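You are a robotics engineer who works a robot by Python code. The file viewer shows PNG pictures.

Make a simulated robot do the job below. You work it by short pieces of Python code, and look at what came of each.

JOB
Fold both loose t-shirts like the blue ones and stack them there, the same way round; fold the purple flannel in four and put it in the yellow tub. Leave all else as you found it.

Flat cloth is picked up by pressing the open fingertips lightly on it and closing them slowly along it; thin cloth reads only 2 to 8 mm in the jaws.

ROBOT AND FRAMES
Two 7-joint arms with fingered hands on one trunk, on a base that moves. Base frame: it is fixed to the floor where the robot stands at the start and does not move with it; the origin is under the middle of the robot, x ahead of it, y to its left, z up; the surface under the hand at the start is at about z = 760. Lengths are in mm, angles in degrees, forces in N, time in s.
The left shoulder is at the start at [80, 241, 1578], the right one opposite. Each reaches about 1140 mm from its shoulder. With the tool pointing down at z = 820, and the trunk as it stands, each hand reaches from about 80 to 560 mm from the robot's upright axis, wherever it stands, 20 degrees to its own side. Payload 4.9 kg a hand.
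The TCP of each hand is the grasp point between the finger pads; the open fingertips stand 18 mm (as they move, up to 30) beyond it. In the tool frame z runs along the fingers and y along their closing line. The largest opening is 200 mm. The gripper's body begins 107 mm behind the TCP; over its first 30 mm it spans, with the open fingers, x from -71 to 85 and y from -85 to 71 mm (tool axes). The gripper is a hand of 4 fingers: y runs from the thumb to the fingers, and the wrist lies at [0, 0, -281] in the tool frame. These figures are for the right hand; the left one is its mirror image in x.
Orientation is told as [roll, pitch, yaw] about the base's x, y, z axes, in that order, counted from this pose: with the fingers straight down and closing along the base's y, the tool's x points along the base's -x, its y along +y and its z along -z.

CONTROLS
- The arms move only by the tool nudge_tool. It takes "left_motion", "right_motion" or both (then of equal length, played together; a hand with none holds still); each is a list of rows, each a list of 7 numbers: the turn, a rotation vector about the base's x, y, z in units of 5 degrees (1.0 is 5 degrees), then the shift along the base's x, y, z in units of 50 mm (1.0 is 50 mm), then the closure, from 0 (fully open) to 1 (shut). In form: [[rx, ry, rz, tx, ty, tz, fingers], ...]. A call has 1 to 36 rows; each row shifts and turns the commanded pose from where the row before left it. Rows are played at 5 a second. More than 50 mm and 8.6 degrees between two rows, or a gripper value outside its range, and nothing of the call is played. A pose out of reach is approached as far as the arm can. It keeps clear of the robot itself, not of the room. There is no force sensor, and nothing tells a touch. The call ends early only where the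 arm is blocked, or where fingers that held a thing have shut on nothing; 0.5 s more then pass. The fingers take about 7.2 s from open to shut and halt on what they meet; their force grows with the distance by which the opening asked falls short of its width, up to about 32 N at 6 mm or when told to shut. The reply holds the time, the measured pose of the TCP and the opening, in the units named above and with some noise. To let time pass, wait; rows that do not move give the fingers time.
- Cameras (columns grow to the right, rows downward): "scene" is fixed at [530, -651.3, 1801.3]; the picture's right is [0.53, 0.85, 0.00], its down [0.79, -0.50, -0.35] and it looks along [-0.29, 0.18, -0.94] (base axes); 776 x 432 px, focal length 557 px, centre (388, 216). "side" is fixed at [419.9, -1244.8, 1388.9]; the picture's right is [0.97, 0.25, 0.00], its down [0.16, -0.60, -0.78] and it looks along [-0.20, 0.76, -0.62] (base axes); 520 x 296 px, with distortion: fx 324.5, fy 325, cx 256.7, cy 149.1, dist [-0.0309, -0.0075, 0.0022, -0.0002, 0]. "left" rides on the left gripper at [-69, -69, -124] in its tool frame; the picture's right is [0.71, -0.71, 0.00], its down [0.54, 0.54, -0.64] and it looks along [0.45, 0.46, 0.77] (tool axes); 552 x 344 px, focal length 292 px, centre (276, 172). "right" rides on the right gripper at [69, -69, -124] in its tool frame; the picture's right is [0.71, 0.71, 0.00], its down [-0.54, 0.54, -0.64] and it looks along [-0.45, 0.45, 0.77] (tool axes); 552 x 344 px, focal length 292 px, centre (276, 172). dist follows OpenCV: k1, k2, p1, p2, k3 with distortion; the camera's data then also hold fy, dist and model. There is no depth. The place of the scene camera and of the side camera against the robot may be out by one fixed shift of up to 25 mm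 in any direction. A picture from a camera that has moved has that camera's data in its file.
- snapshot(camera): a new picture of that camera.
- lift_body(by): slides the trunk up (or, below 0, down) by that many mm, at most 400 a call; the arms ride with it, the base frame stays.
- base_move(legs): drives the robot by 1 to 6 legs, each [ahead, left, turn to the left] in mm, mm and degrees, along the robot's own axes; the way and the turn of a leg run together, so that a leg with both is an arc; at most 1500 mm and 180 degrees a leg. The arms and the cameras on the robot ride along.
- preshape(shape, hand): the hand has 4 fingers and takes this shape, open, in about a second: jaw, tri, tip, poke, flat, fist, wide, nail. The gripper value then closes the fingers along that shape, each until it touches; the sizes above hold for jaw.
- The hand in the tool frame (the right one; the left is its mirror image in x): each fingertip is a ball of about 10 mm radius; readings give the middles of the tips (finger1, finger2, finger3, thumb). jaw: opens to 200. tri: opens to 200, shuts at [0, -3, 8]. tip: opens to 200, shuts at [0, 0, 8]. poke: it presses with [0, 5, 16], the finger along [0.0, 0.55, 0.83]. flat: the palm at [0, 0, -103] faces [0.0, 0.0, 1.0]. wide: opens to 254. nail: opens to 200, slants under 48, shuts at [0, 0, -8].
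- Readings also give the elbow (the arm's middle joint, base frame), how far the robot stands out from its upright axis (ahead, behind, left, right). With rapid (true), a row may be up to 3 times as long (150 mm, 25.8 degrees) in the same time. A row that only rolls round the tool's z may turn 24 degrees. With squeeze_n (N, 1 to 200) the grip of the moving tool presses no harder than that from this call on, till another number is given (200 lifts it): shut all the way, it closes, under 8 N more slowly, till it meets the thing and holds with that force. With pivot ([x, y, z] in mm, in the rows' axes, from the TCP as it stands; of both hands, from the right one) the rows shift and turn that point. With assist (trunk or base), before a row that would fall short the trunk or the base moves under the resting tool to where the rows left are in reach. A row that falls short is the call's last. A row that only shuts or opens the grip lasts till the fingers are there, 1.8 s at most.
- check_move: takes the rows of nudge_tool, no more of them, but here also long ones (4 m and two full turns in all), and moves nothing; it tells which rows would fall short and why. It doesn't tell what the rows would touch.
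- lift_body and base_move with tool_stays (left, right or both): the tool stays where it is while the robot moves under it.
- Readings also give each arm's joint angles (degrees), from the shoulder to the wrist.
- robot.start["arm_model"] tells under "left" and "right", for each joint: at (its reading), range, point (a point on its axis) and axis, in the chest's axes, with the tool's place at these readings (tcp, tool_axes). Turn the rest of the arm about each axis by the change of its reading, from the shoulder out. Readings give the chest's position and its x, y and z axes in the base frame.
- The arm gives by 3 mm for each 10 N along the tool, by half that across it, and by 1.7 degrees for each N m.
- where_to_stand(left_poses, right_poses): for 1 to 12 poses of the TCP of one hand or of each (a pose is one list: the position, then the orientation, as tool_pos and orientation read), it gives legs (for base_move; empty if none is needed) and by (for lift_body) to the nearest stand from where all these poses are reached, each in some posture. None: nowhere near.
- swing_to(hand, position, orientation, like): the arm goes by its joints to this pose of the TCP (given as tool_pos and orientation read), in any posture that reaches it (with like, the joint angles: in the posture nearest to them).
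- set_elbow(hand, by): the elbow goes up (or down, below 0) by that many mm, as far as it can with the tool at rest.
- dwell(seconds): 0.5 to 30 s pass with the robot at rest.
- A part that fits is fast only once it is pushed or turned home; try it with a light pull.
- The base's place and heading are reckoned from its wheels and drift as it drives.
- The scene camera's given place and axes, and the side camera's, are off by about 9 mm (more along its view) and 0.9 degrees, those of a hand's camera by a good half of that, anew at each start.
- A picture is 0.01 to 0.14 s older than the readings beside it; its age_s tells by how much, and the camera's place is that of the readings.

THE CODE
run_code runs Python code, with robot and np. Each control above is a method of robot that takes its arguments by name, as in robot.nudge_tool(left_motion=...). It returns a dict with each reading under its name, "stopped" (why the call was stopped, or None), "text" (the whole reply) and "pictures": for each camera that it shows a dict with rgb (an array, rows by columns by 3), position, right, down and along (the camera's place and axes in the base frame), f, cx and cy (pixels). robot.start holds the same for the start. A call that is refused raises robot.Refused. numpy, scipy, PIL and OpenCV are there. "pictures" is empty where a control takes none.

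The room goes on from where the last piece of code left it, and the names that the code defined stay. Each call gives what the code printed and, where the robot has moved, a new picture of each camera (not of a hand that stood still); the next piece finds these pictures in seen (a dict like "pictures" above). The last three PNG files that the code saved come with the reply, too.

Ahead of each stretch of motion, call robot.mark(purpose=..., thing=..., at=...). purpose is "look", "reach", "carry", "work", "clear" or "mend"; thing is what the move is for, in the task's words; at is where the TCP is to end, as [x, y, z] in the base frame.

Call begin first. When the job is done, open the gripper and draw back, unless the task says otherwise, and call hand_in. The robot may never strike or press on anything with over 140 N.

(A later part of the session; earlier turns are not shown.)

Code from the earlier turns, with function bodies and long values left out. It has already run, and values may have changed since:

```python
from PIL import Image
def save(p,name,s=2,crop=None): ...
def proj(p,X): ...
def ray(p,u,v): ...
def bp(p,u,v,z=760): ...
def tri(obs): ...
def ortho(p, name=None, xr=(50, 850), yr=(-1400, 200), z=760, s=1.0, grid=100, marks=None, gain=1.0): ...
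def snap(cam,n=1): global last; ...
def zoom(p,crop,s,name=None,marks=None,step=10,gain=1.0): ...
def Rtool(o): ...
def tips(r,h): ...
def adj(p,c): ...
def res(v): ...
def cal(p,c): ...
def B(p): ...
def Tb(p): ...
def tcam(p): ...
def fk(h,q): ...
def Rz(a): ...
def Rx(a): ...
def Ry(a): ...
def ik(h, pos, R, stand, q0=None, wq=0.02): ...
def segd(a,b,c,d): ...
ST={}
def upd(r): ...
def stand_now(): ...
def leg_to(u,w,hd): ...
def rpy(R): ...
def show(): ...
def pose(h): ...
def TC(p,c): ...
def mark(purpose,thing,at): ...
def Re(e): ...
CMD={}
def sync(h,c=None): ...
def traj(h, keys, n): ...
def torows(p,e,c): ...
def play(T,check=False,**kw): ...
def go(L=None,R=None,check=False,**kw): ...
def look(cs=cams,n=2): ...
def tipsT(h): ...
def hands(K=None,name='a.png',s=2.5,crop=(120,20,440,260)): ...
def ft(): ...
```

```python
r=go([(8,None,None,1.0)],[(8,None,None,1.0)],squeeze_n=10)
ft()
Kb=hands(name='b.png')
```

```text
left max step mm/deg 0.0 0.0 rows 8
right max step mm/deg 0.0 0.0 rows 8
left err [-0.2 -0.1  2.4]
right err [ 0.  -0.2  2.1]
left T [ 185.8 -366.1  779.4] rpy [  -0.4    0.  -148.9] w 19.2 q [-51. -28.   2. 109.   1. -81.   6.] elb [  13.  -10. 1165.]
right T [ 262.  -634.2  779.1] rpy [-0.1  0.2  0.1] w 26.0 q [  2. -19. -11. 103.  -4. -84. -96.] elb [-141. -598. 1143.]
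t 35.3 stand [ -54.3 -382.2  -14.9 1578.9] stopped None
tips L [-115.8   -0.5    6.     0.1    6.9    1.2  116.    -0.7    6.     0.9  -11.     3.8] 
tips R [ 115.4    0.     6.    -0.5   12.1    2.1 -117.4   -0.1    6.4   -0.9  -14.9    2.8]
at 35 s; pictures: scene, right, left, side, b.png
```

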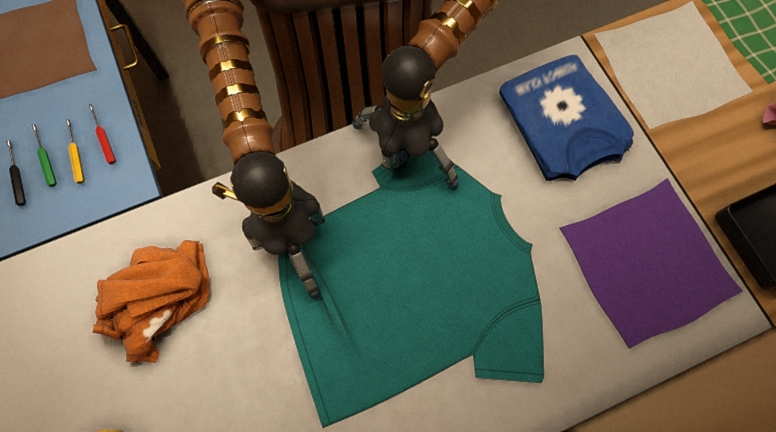

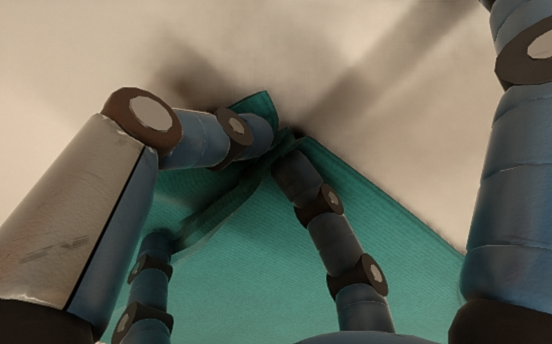

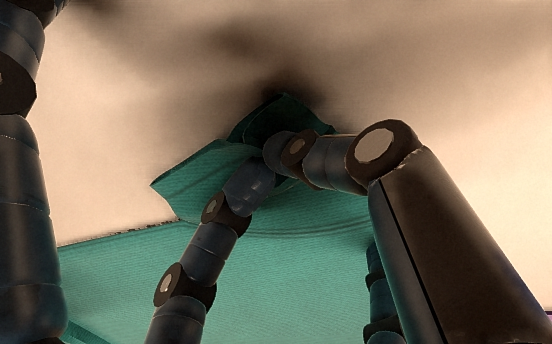

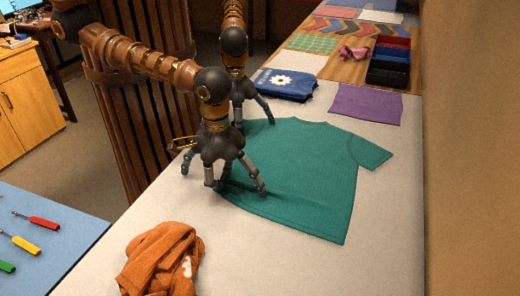

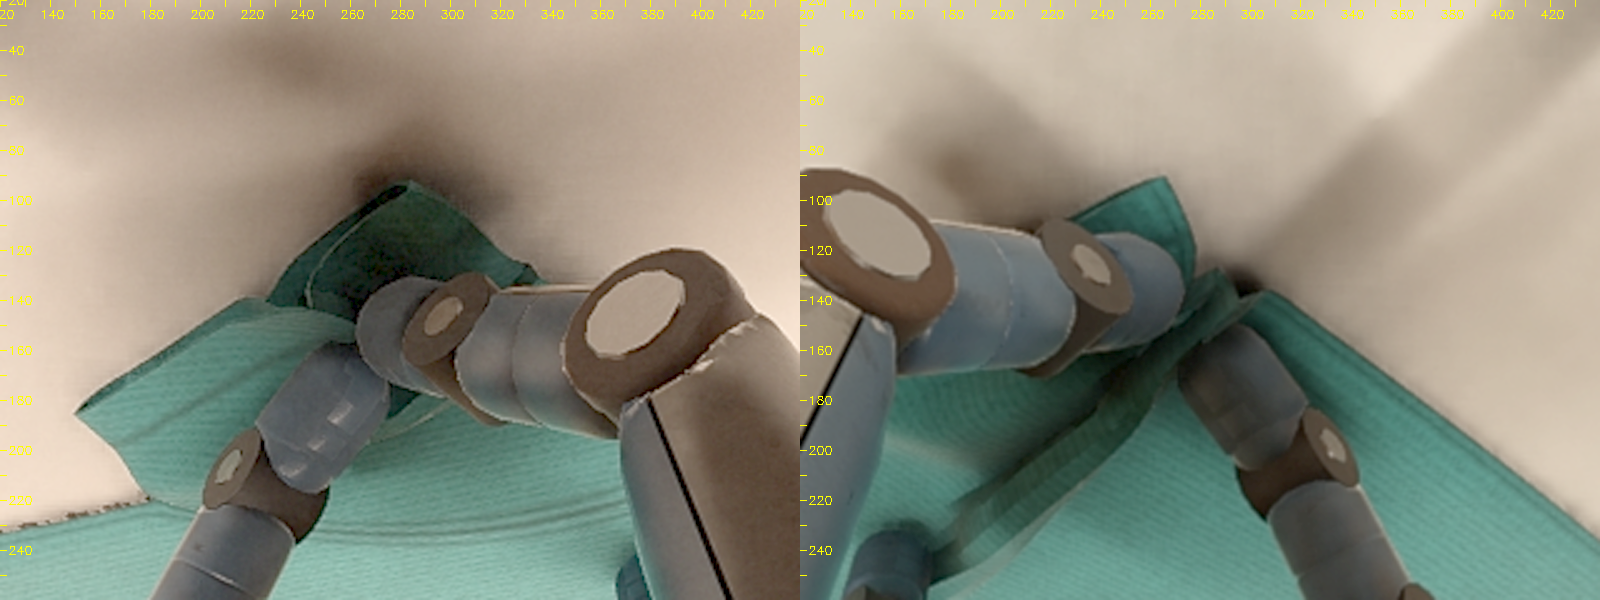

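```python
mark('work','green t-shirt',(190,-366,805))
r=go([(6,(190,-366,805),None,None)],[(6,(266,-634,805),None,None)])
ft()
Kb=hands(name='b.png')
```

```text
left max step mm/deg 6.8 0.0 rows 6
right max step mm/deg 6.8 0.0 rows 6
left err [0.1 0.6 1.8]
right err [-0.2 -0.1  0.9]
left T [ 190.1 -365.4  806.8] rpy [  -0.4    0.  -148.9] w 2.4 q [-51. -29.   2. 114.   1. -85.   5.] elb [  11.   -7. 1167.]
right T [ 265.8 -634.1  805.9] rpy [-0.1  0.2  0.2] w 22.0 q [  1. -19. -11. 107.  -4. -88. -96.] elb [-142. -598. 1143.]
t 37.1 stand [ -54.3 -382.2  -14.9 1578.9] stopped stopped in row 6 (left hand): the held thing left the tool; the commanded pose is now the measured one
tips L [-144.8    1.   -12.1    0.    10.3    8.4  144.9   -0.6  -12.5   -0.4  -10.2    7.8] 
tips R [ 115.4    0.     6.     0.    12.1    3.3 -115.3   -0.5    5.8    0.3  -13.7    3.5]
at 37 s; pictures: scene, right, left, side, b.png
```

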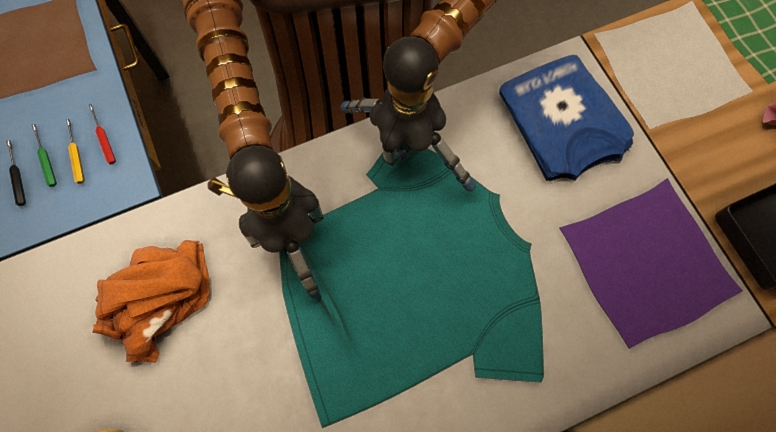

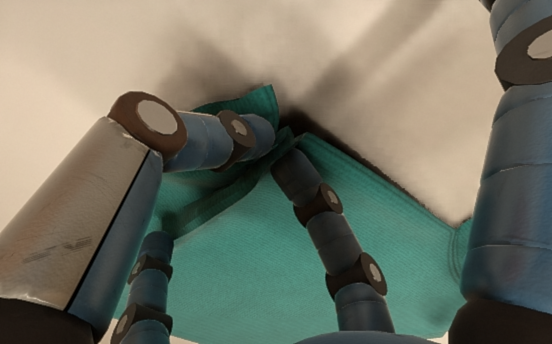

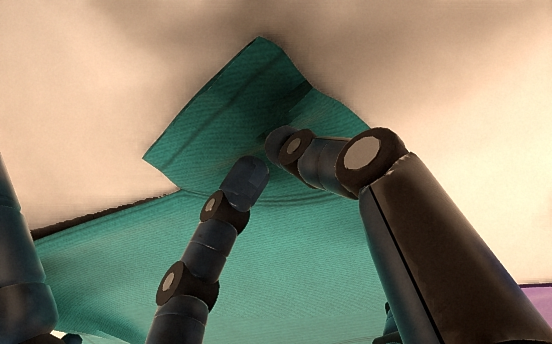

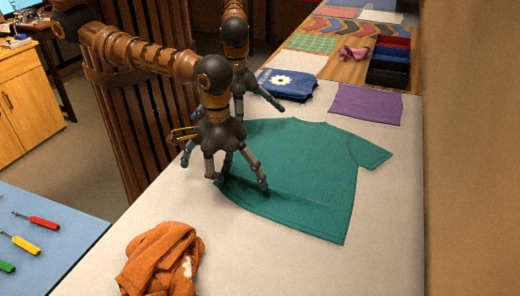

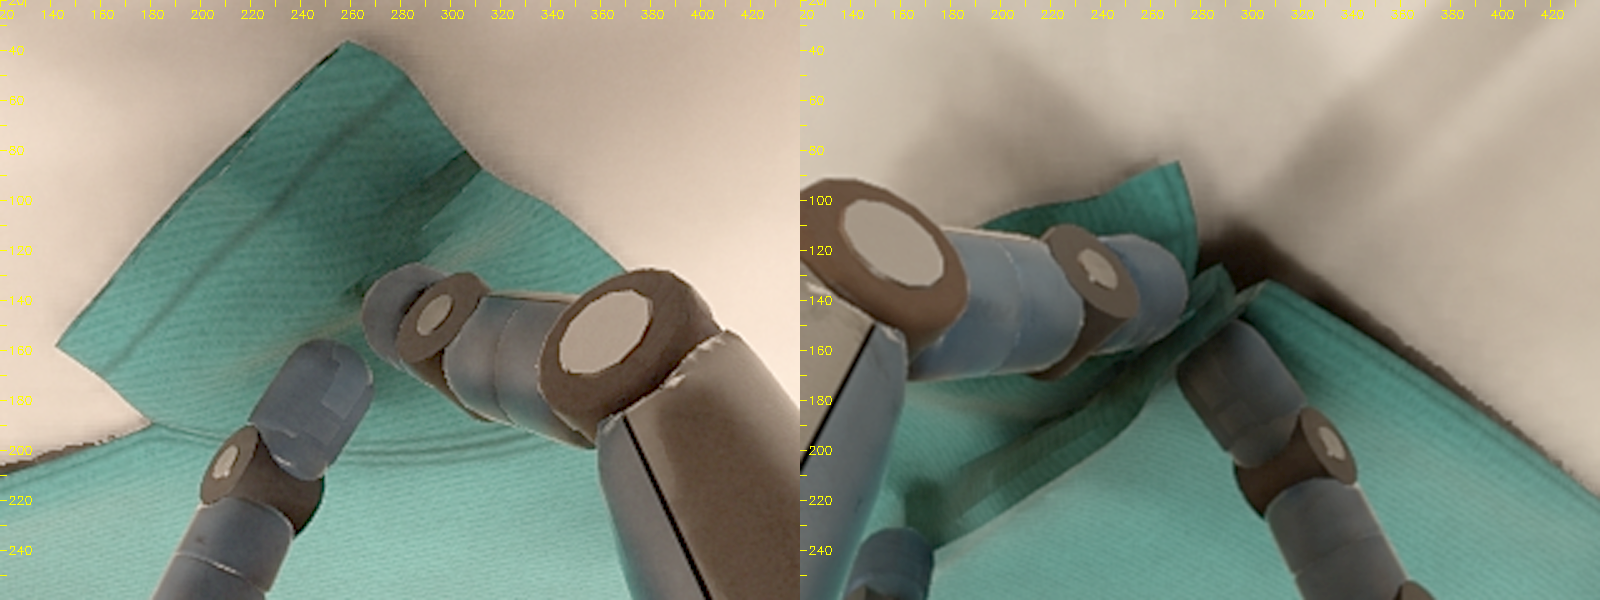

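```python
sync('left',1)
K=look()
a=ortho(K['left'],None,xr=(90,330),yr=(-480,-260),z=765,s=3,grid=20)
b=ortho(K['scene'],None,xr=(60,780),yr=(-780,-130),z=765,s=1,grid=50)
Image.fromarray(np.hstack([a,b])).save('a.png')
ortho(K['side'],'b.png',xr=(60,780),yr=(-780,-130),z=765,s=1.3,grid=50)
```

```text
at 37 s; pictures: a.png, b.png
```

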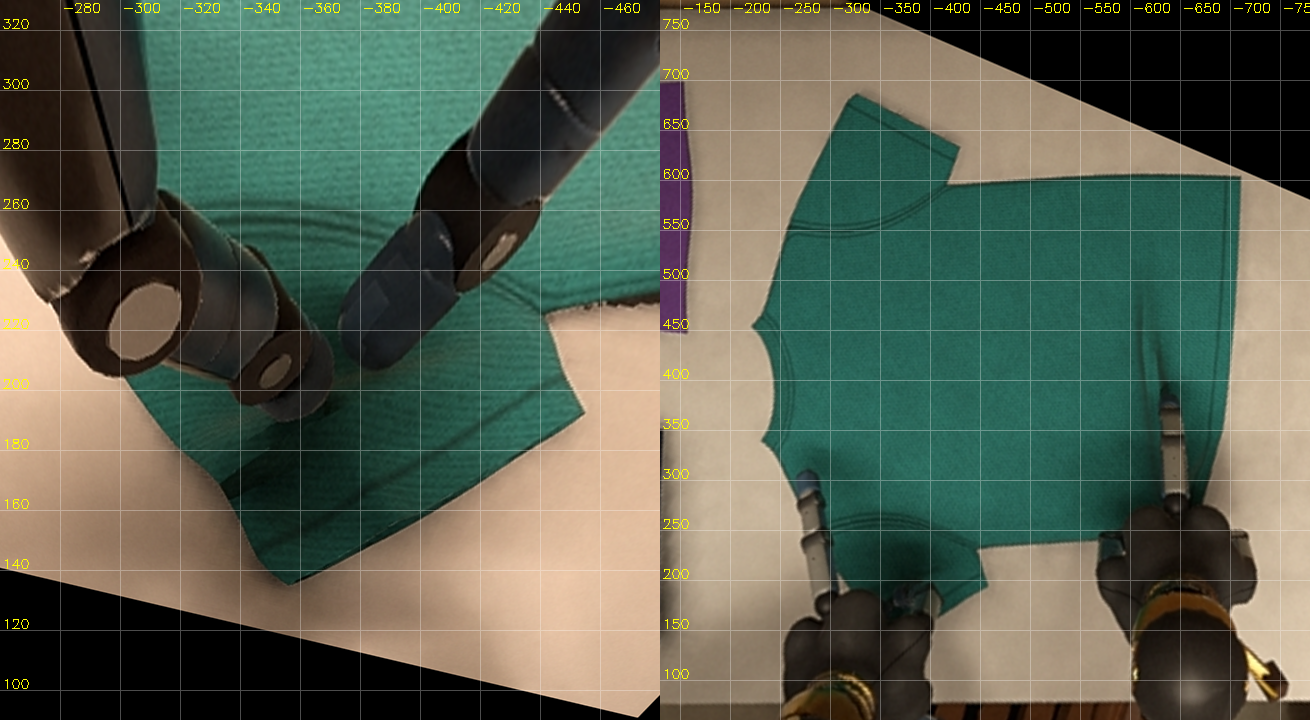

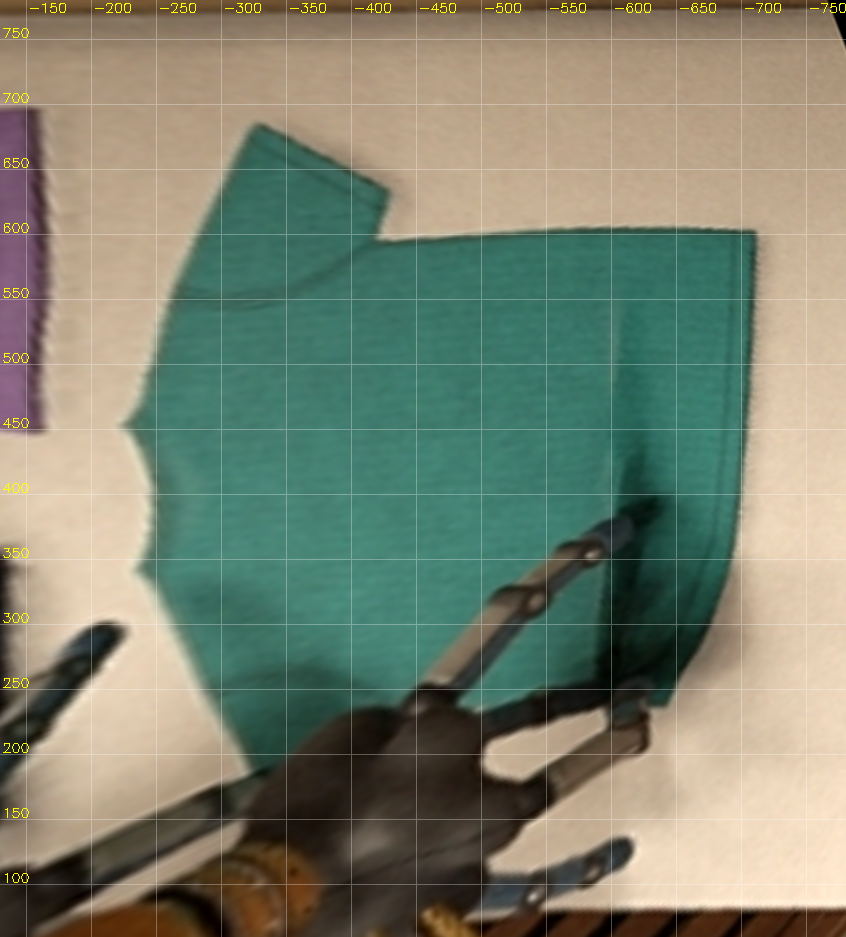

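```python
mark('mend','green t-shirt',(179,-396,775))
r=go([(13,(179,-396,797),-150,0.62),(17,(179,-396,776),None,0.62)],squeeze_n=8)
ft()
Ka=hands(name='a.png')
r=go([(3,(179,-396,773),None,0.75),(7,(179,-396,772),None,0.9),(9,None,None,1.0)])
ft()
Kb=hands(name='b.png')
```

```text
left max step mm/deg 7.1 0.1 rows 17
left err [ 0.  -1.2  4. ]
left T [ 179.  -397.2  780. ] rpy [   0.     0.1 -149.9] w 76.4 q [-51. -25.  -1. 108.  -1. -82.   7.] elb [  20.  -32. 1157.]
right T [ 265.7 -634.2  805.7] rpy [-0.1  0.2  0.1] w 22.0 q [  1. -19. -11. 107.  -4. -88. -96.] elb [-142. -598. 1143.]
t 41.2 stand [ -54.3 -382.2  -14.9 1579.1] stopped None
tips L [-144.8    1.   -12.1    0.    46.     6.7  146.7    0.   -13.2    0.5  -47.8    7.9] 
tips R [ 115.4    0.     6.     0.    12.1    3.3 -115.3   -0.5    5.8    0.3  -13.7    3.5]
left max step mm/deg 1.4 0.0 rows 9
left err [ 0.2 -0.9  3.8]
left T [ 179.2 -396.9  775.8] rpy [  -0.1    0.2 -149.8] w 48.0 q [-51. -25.  -1. 107.  -1. -82.   7.] elb [  21.  -33. 1156.]
right T [ 265.6 -634.2  805.9] rpy [-0.1  0.2  0.1] w 22.0 q [  1. -19. -11. 107.  -4. -88. -96.] elb [-142. -598. 1143.]
t 43.7 stand [ -54.3 -382.2  -14.9 1579. ] stopped None
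tips L [-115.9    0.6    6.    -0.4   23.9    3.8  118.3   -0.2    5.5    0.5  -25.1    3.1] 
tips R [ 115.4    0.     6.     0.    12.1    3.3 -115.3   -0.5    5.8    0.3  -13.7    3.5]
at 44 s; pictures: scene, left, side, a.png, b.png
```

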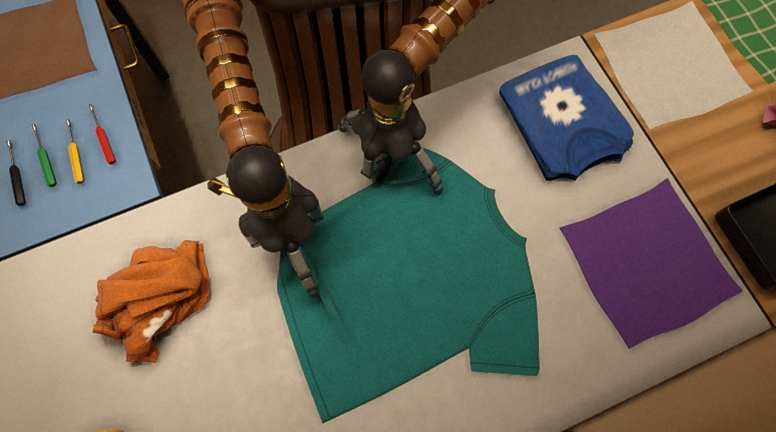

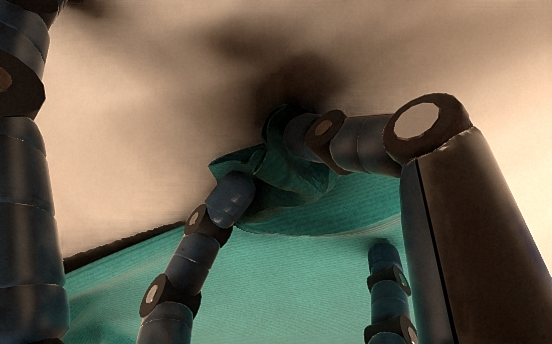

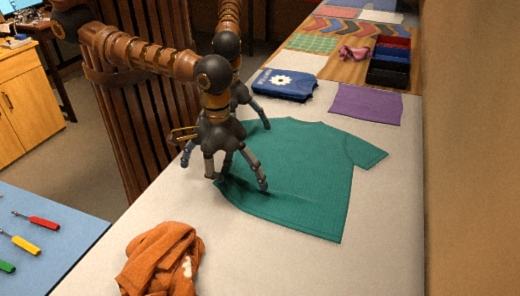

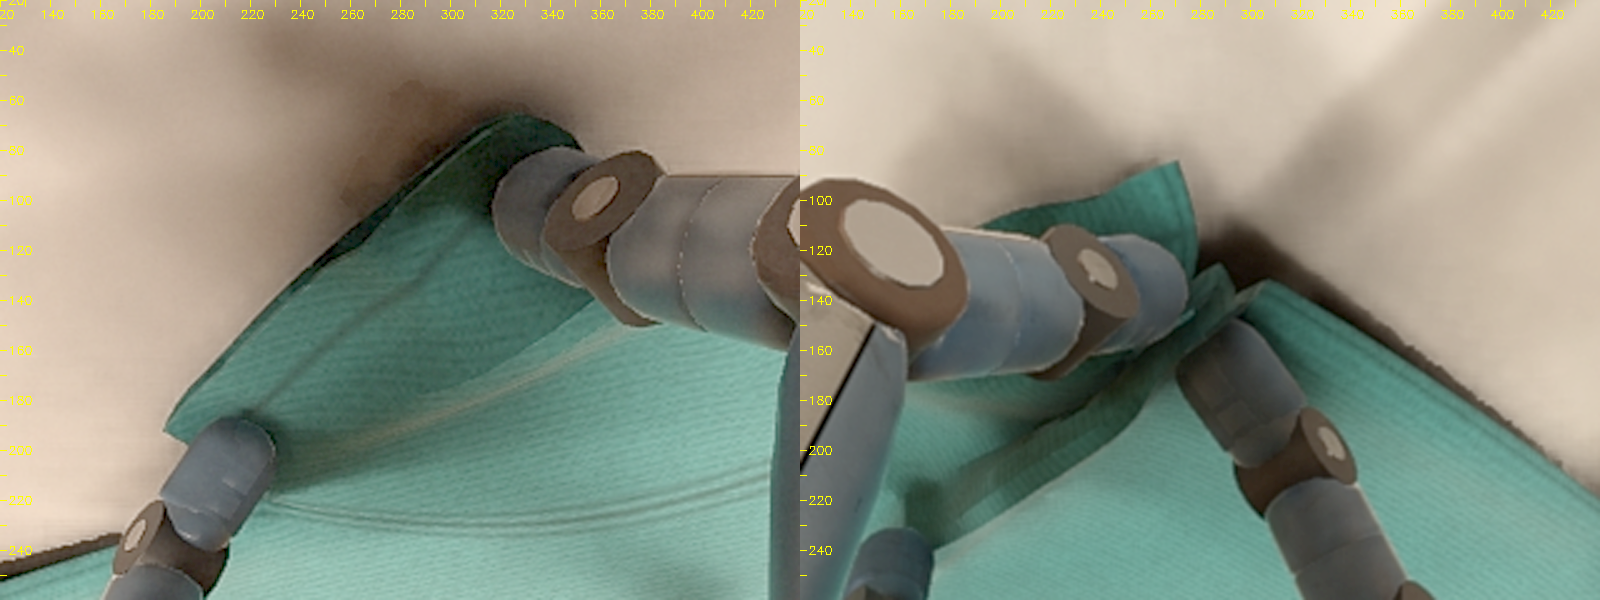

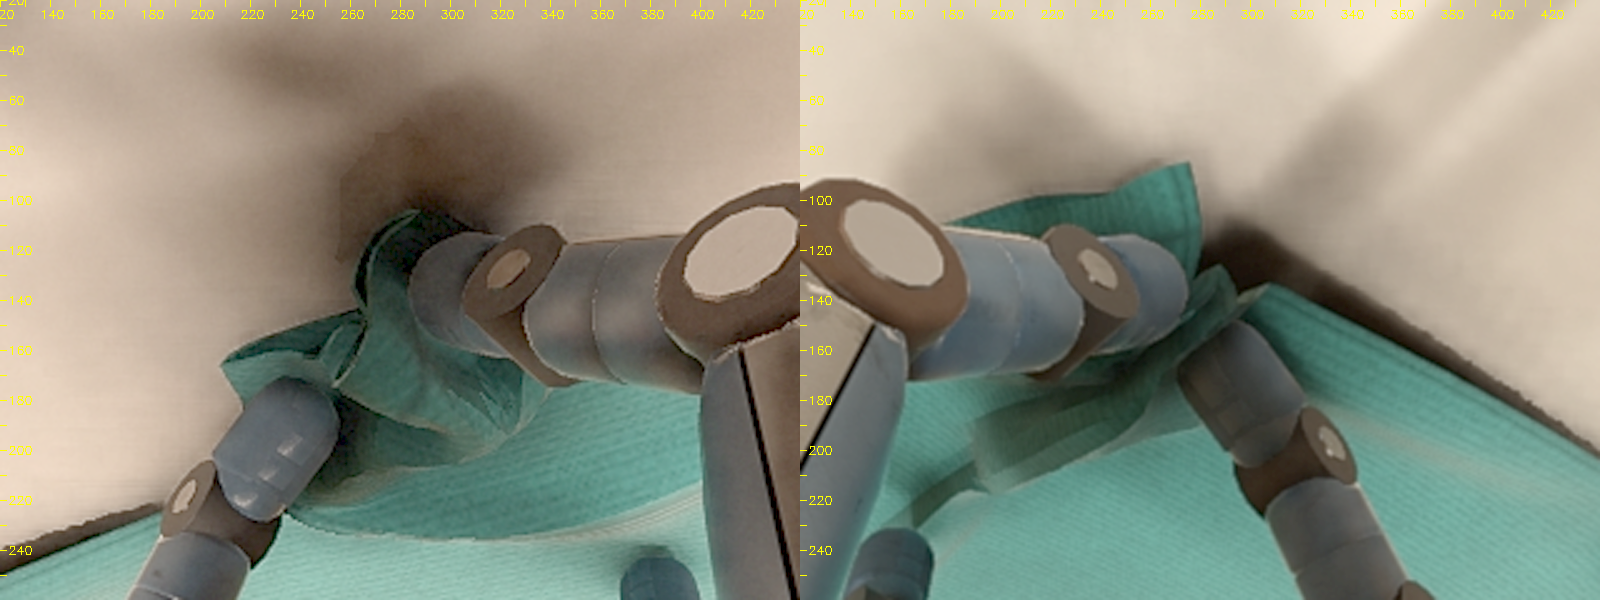

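```python
r=go([(8,None,None,1.0)],squeeze_n=10)
ft()
Kb=hands(name='b.png')
K=look(['scene','side'])
Image.fromarray(np.hstack([ortho(K[c],None,xr=(60,780),yr=(-780,-130),z=765,s=1.2,grid=50) for c in K])).save('a.png')
```

```text
left max step mm/deg 0.0 0.0 rows 8
left err [ 0.1 -0.9  3.2]
left T [ 179.1 -396.9  775.2] rpy [   0.1    0.4 -149.9] w 25.2 q [-51. -25.  -1. 107.  -1. -82.   7.] elb [  20.  -32. 1157.]
right T [ 265.6 -634.2  806. ] rpy [-0.1  0.2  0.1] w 22.0 q [  1. -19. -11. 107.  -4. -88. -96.] elb [-142. -598. 1143.]
t 45.8 stand [ -54.3 -382.2  -14.9 1579. ] stopped None
tips L [-115.9    0.6    6.     0.     9.8    2.3  118.3   -0.2    5.5    0.1  -13.5    2.9] 
tips R [ 115.4    0.     6.     0.    12.1    3.3 -115.3   -0.5    5.8    0.3  -13.7    3.5]
at 46 s; pictures: scene, left, side, b.png, a.png
```

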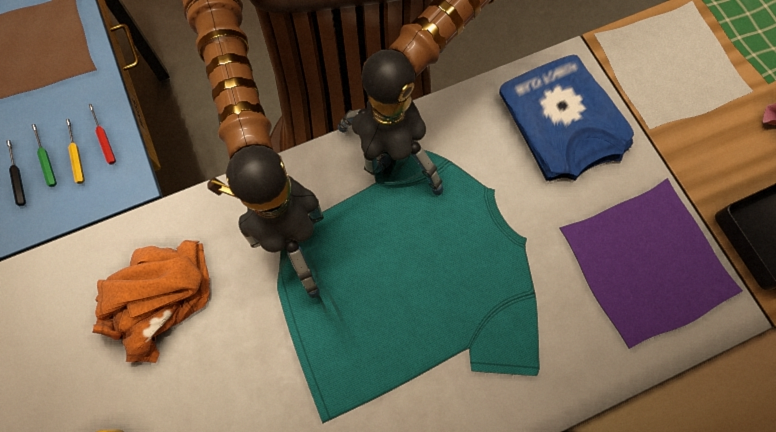

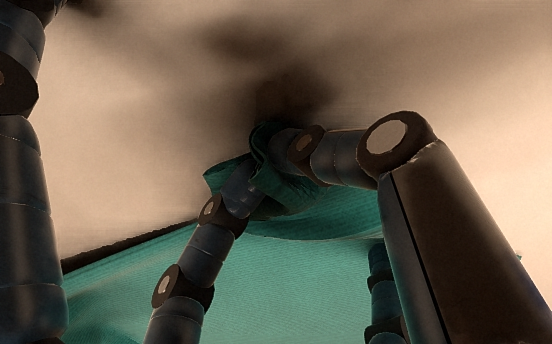

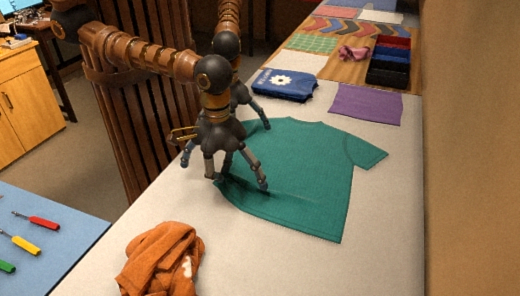

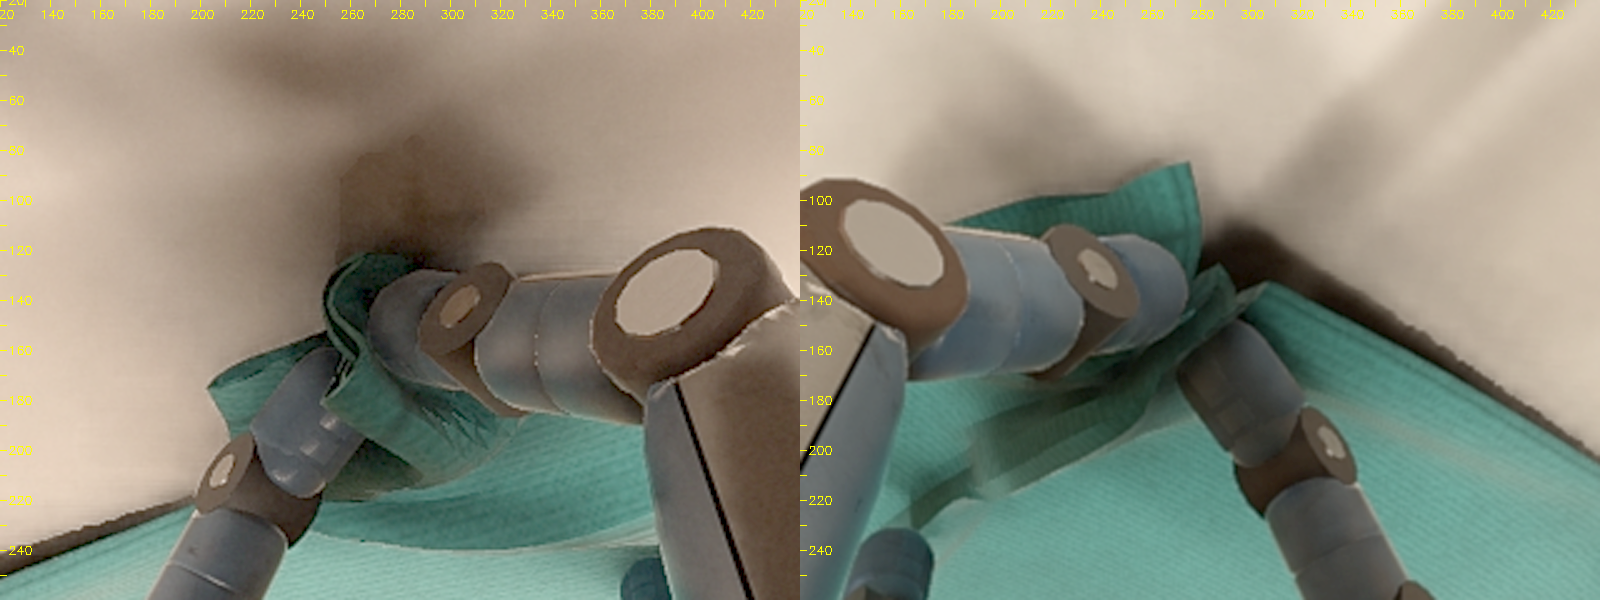

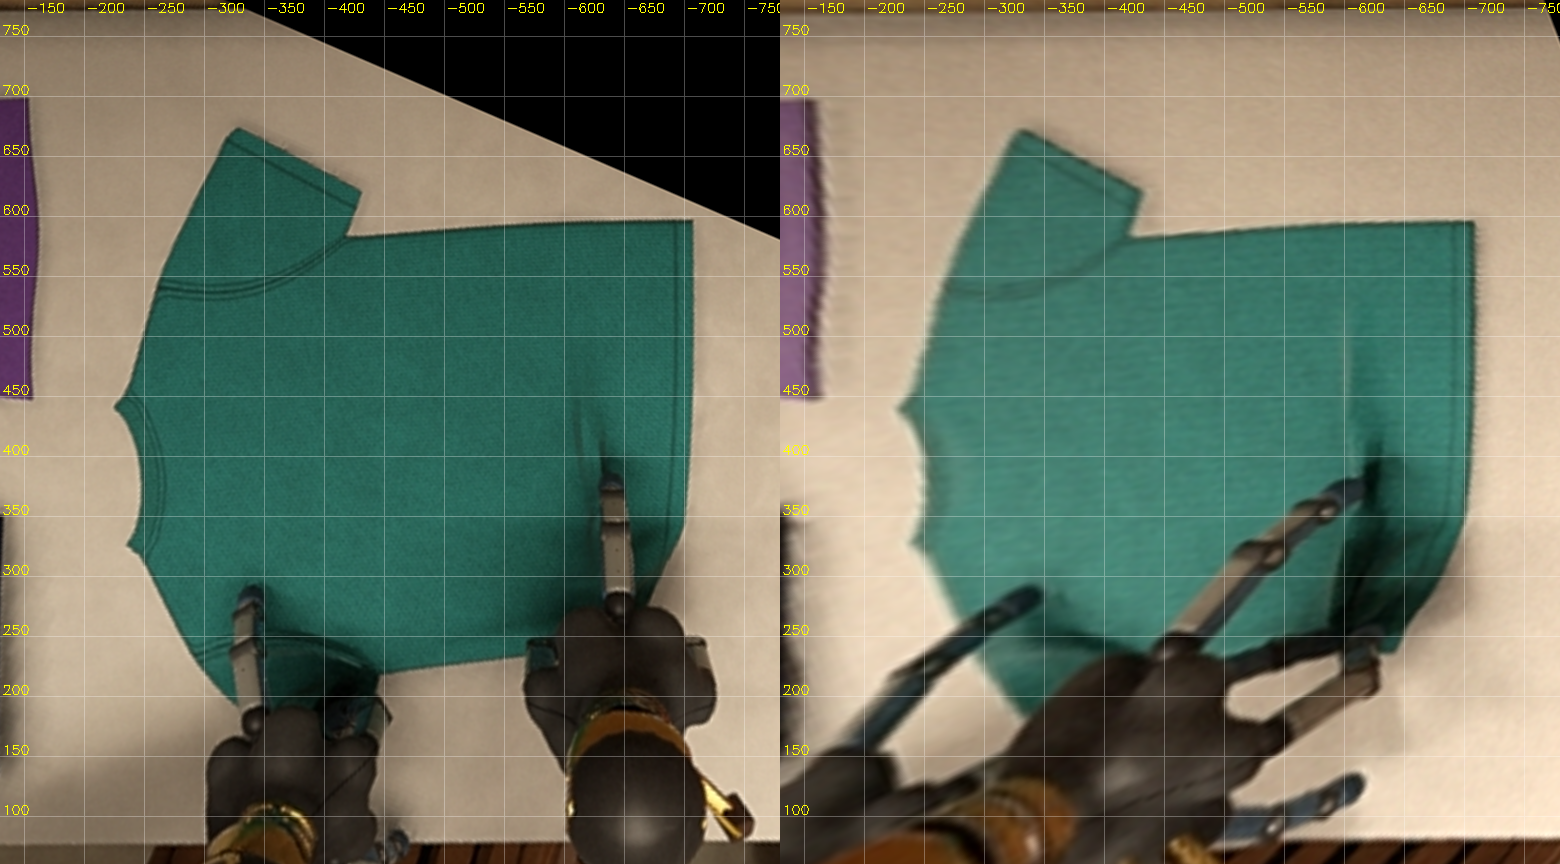

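```python
mark('work','green t-shirt',(436,-375,805))
r=go([(5,(190,-395,830),-152,None),(10,(240,-391,885),-162,None),(15,(320,-385,900),-175,None)],
     [(5,(272,-636,818),0,None),(10,(295,-640,838),0,None),(15,(330,-644,845),0,None)])
ft()
def views(xr=(60,780),yr=(-780,-130),z=765,s=1.2,name='a.png',marks=None):
    K=look(['scene','side'])
    Image.fromarray(np.hstack([ortho(K[c],None,xr=xr,yr=yr,z=z,s=s,grid=50,marks=marks) for c in K])).save(name); return K
K=views()
zoom(K['side'],(170,70,430,270),5,'b.png',gain=1.3)
```

```text
left max step mm/deg 21.3 3.4 rows 15
right max step mm/deg 9.4 0.1 rows 15
left err [-0.5 -0.7  0.3]
right err [ 0.2 -0.4  1. ]
left T [ 319.5 -385.7  900.3] rpy [   0.    -0.1 -174.7] w 16.8 q [ -53.  -18.   19.  119.    6. -101.  -33.] elb [  58.  -70. 1142.]
right T [ 330.2 -644.4  846. ] rpy [-0.1  0.3  0.1] w 22.0 q [  1. -11. -12. 106.  -2. -95. -95.] elb [ -83. -616. 1132.]
t 49.3 stand [ -54.3 -382.2  -14.9 1578.4] stopped None
tips L [-115.9    0.6    6.    -0.8    9.     3.6  116.    -0.3    6.1   -0.6  -11.8    5.2] 
tips R [ 115.4    0.     6.     0.    12.1    3.3 -115.3   -0.5    5.8    0.3  -13.7    3.5]
at 50 s; pictures: scene, right, left, side, a.png, b.png
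```

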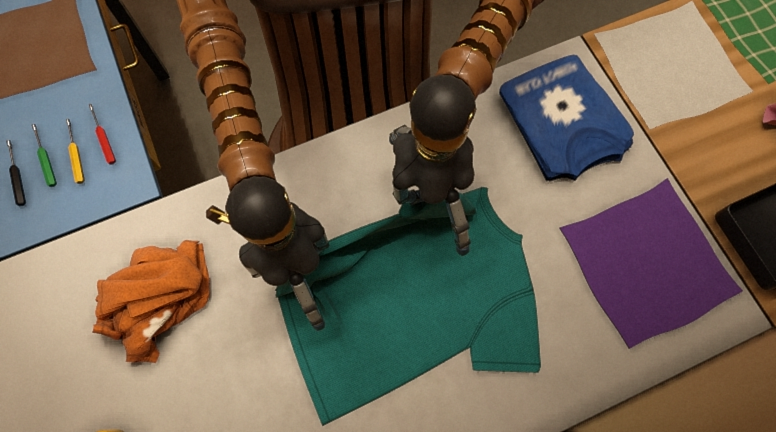

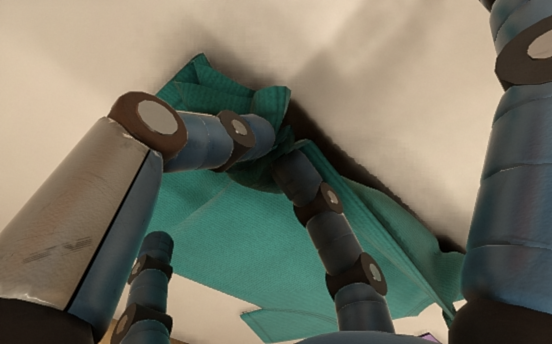

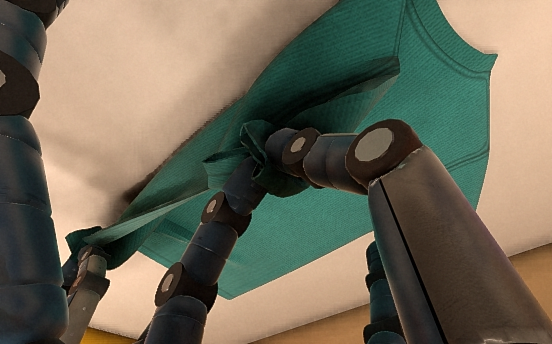

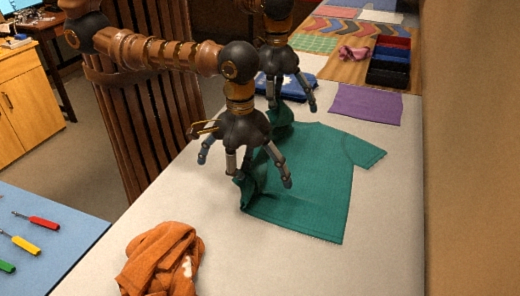

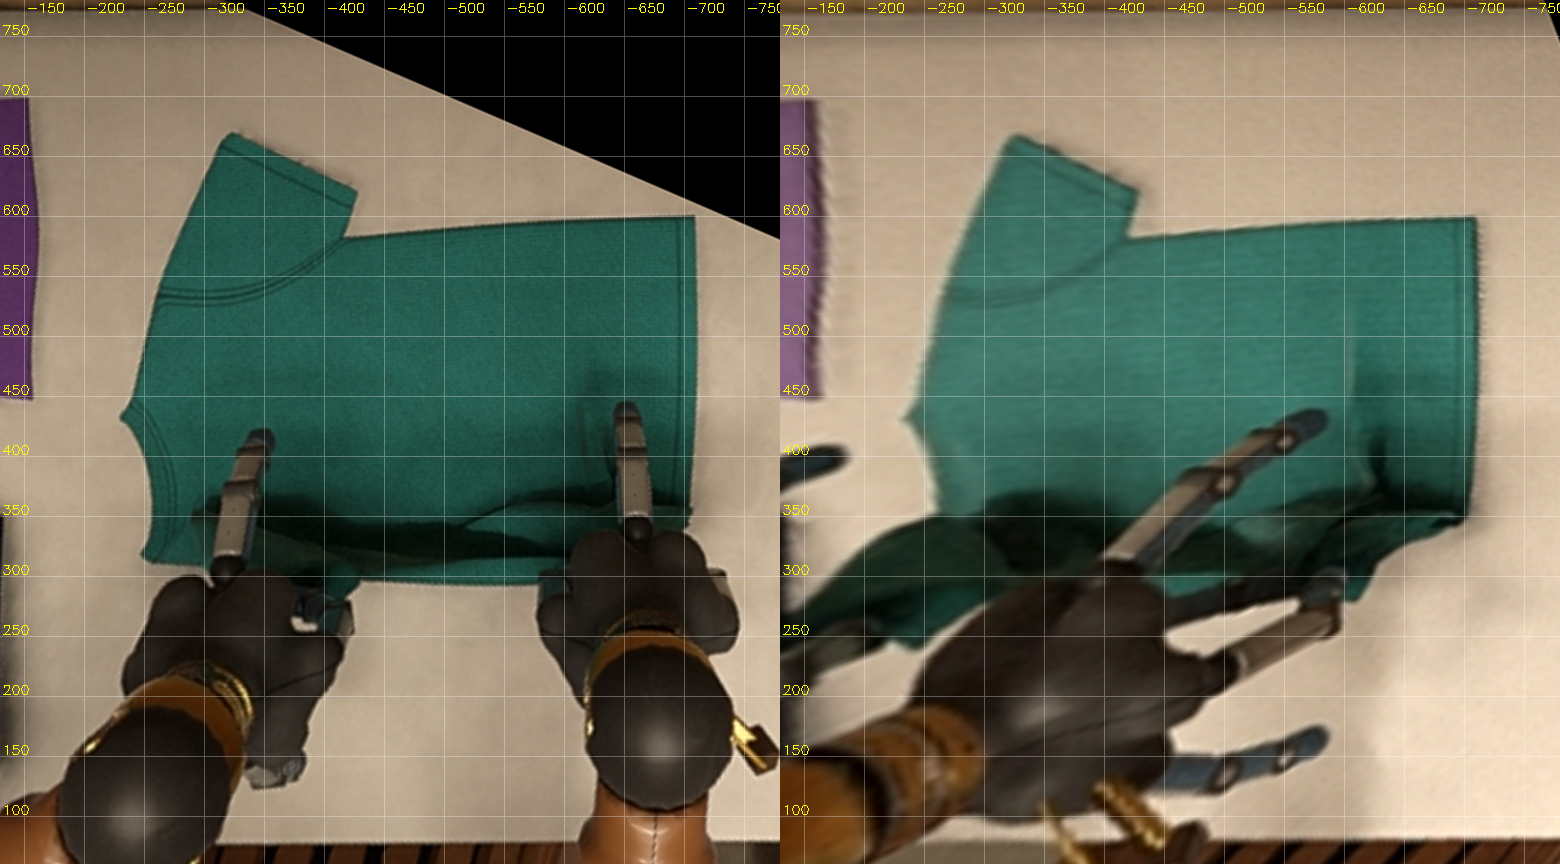

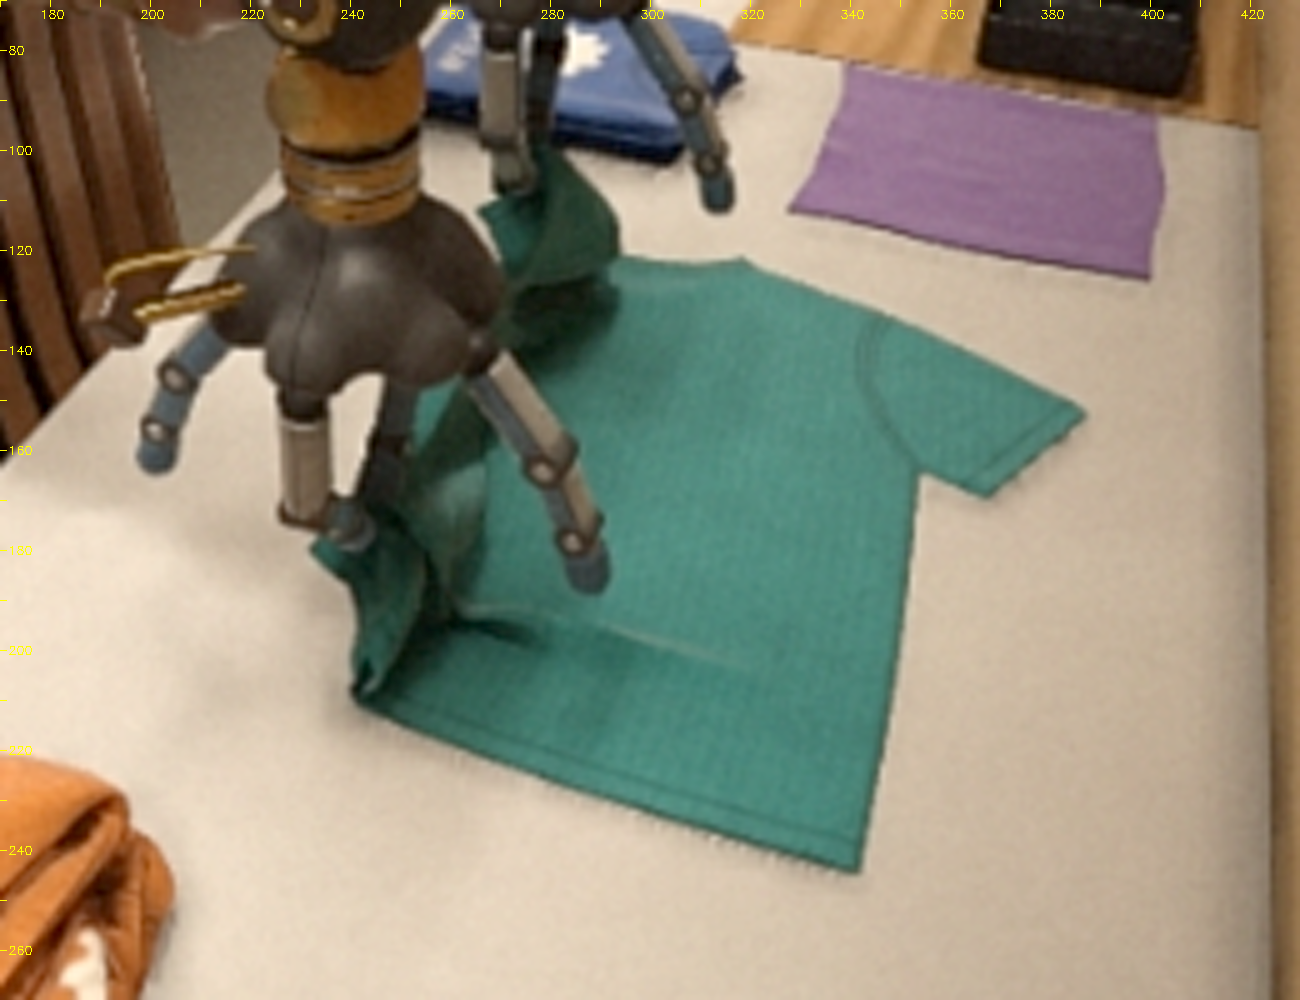

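```python
r=go([(5,(385,-380,872),-184,None),(12,(434,-377,806),-192,None)],
     [(5,(362,-646,830),0,None),(12,(382,-648,800),0,None)])
ft()
K=views()
zoom(K['side'],(170,70,430,270),5,'b.png',gain=1.3)
Kh=look(['left','right'])
Image.fromarray(np.hstack([ortho(Kh[c],None,xr=(200,620),yr=(-780,-180),z=768,s=1.3,grid=50,gain=1.3) for c in Kh])).save('c.png')
```

```text
left max step mm/deg 18.5 2.3 rows 12
right max step mm/deg 9.2 0.0 rows 12
left err [-0.8 -0.3 -0.1]
right err [-0.1 -0.2  1.6]
left T [ 433.2 -377.3  805.9] rpy [ -0.1   0.2 168.3] w 16.4 q [-52.  -7.  31.  96.   4. -90. -66.] elb [  95. -143. 1130.]
right T [ 381.9 -648.2  801.6] rpy [-0.1  0.2  0.1] w 18.8 q [  1.  -4. -12.  93.  -1. -89. -93.] elb [ -30. -630. 1130.]
t 52.6 stand [ -54.3 -382.2  -14.9 1578.4] stopped None
tips L [-115.9    0.6    6.    -0.8    9.     3.6  116.    -0.3    6.1   -0.6  -11.8    5.2] 
tips R [ 115.4    0.     6.    -0.8   12.2    4.3 -115.3   -0.5    5.8    0.2  -11.9    4.9]
at 53 s; pictures: scene, right, left, side, a.png, b.png, c.png
```

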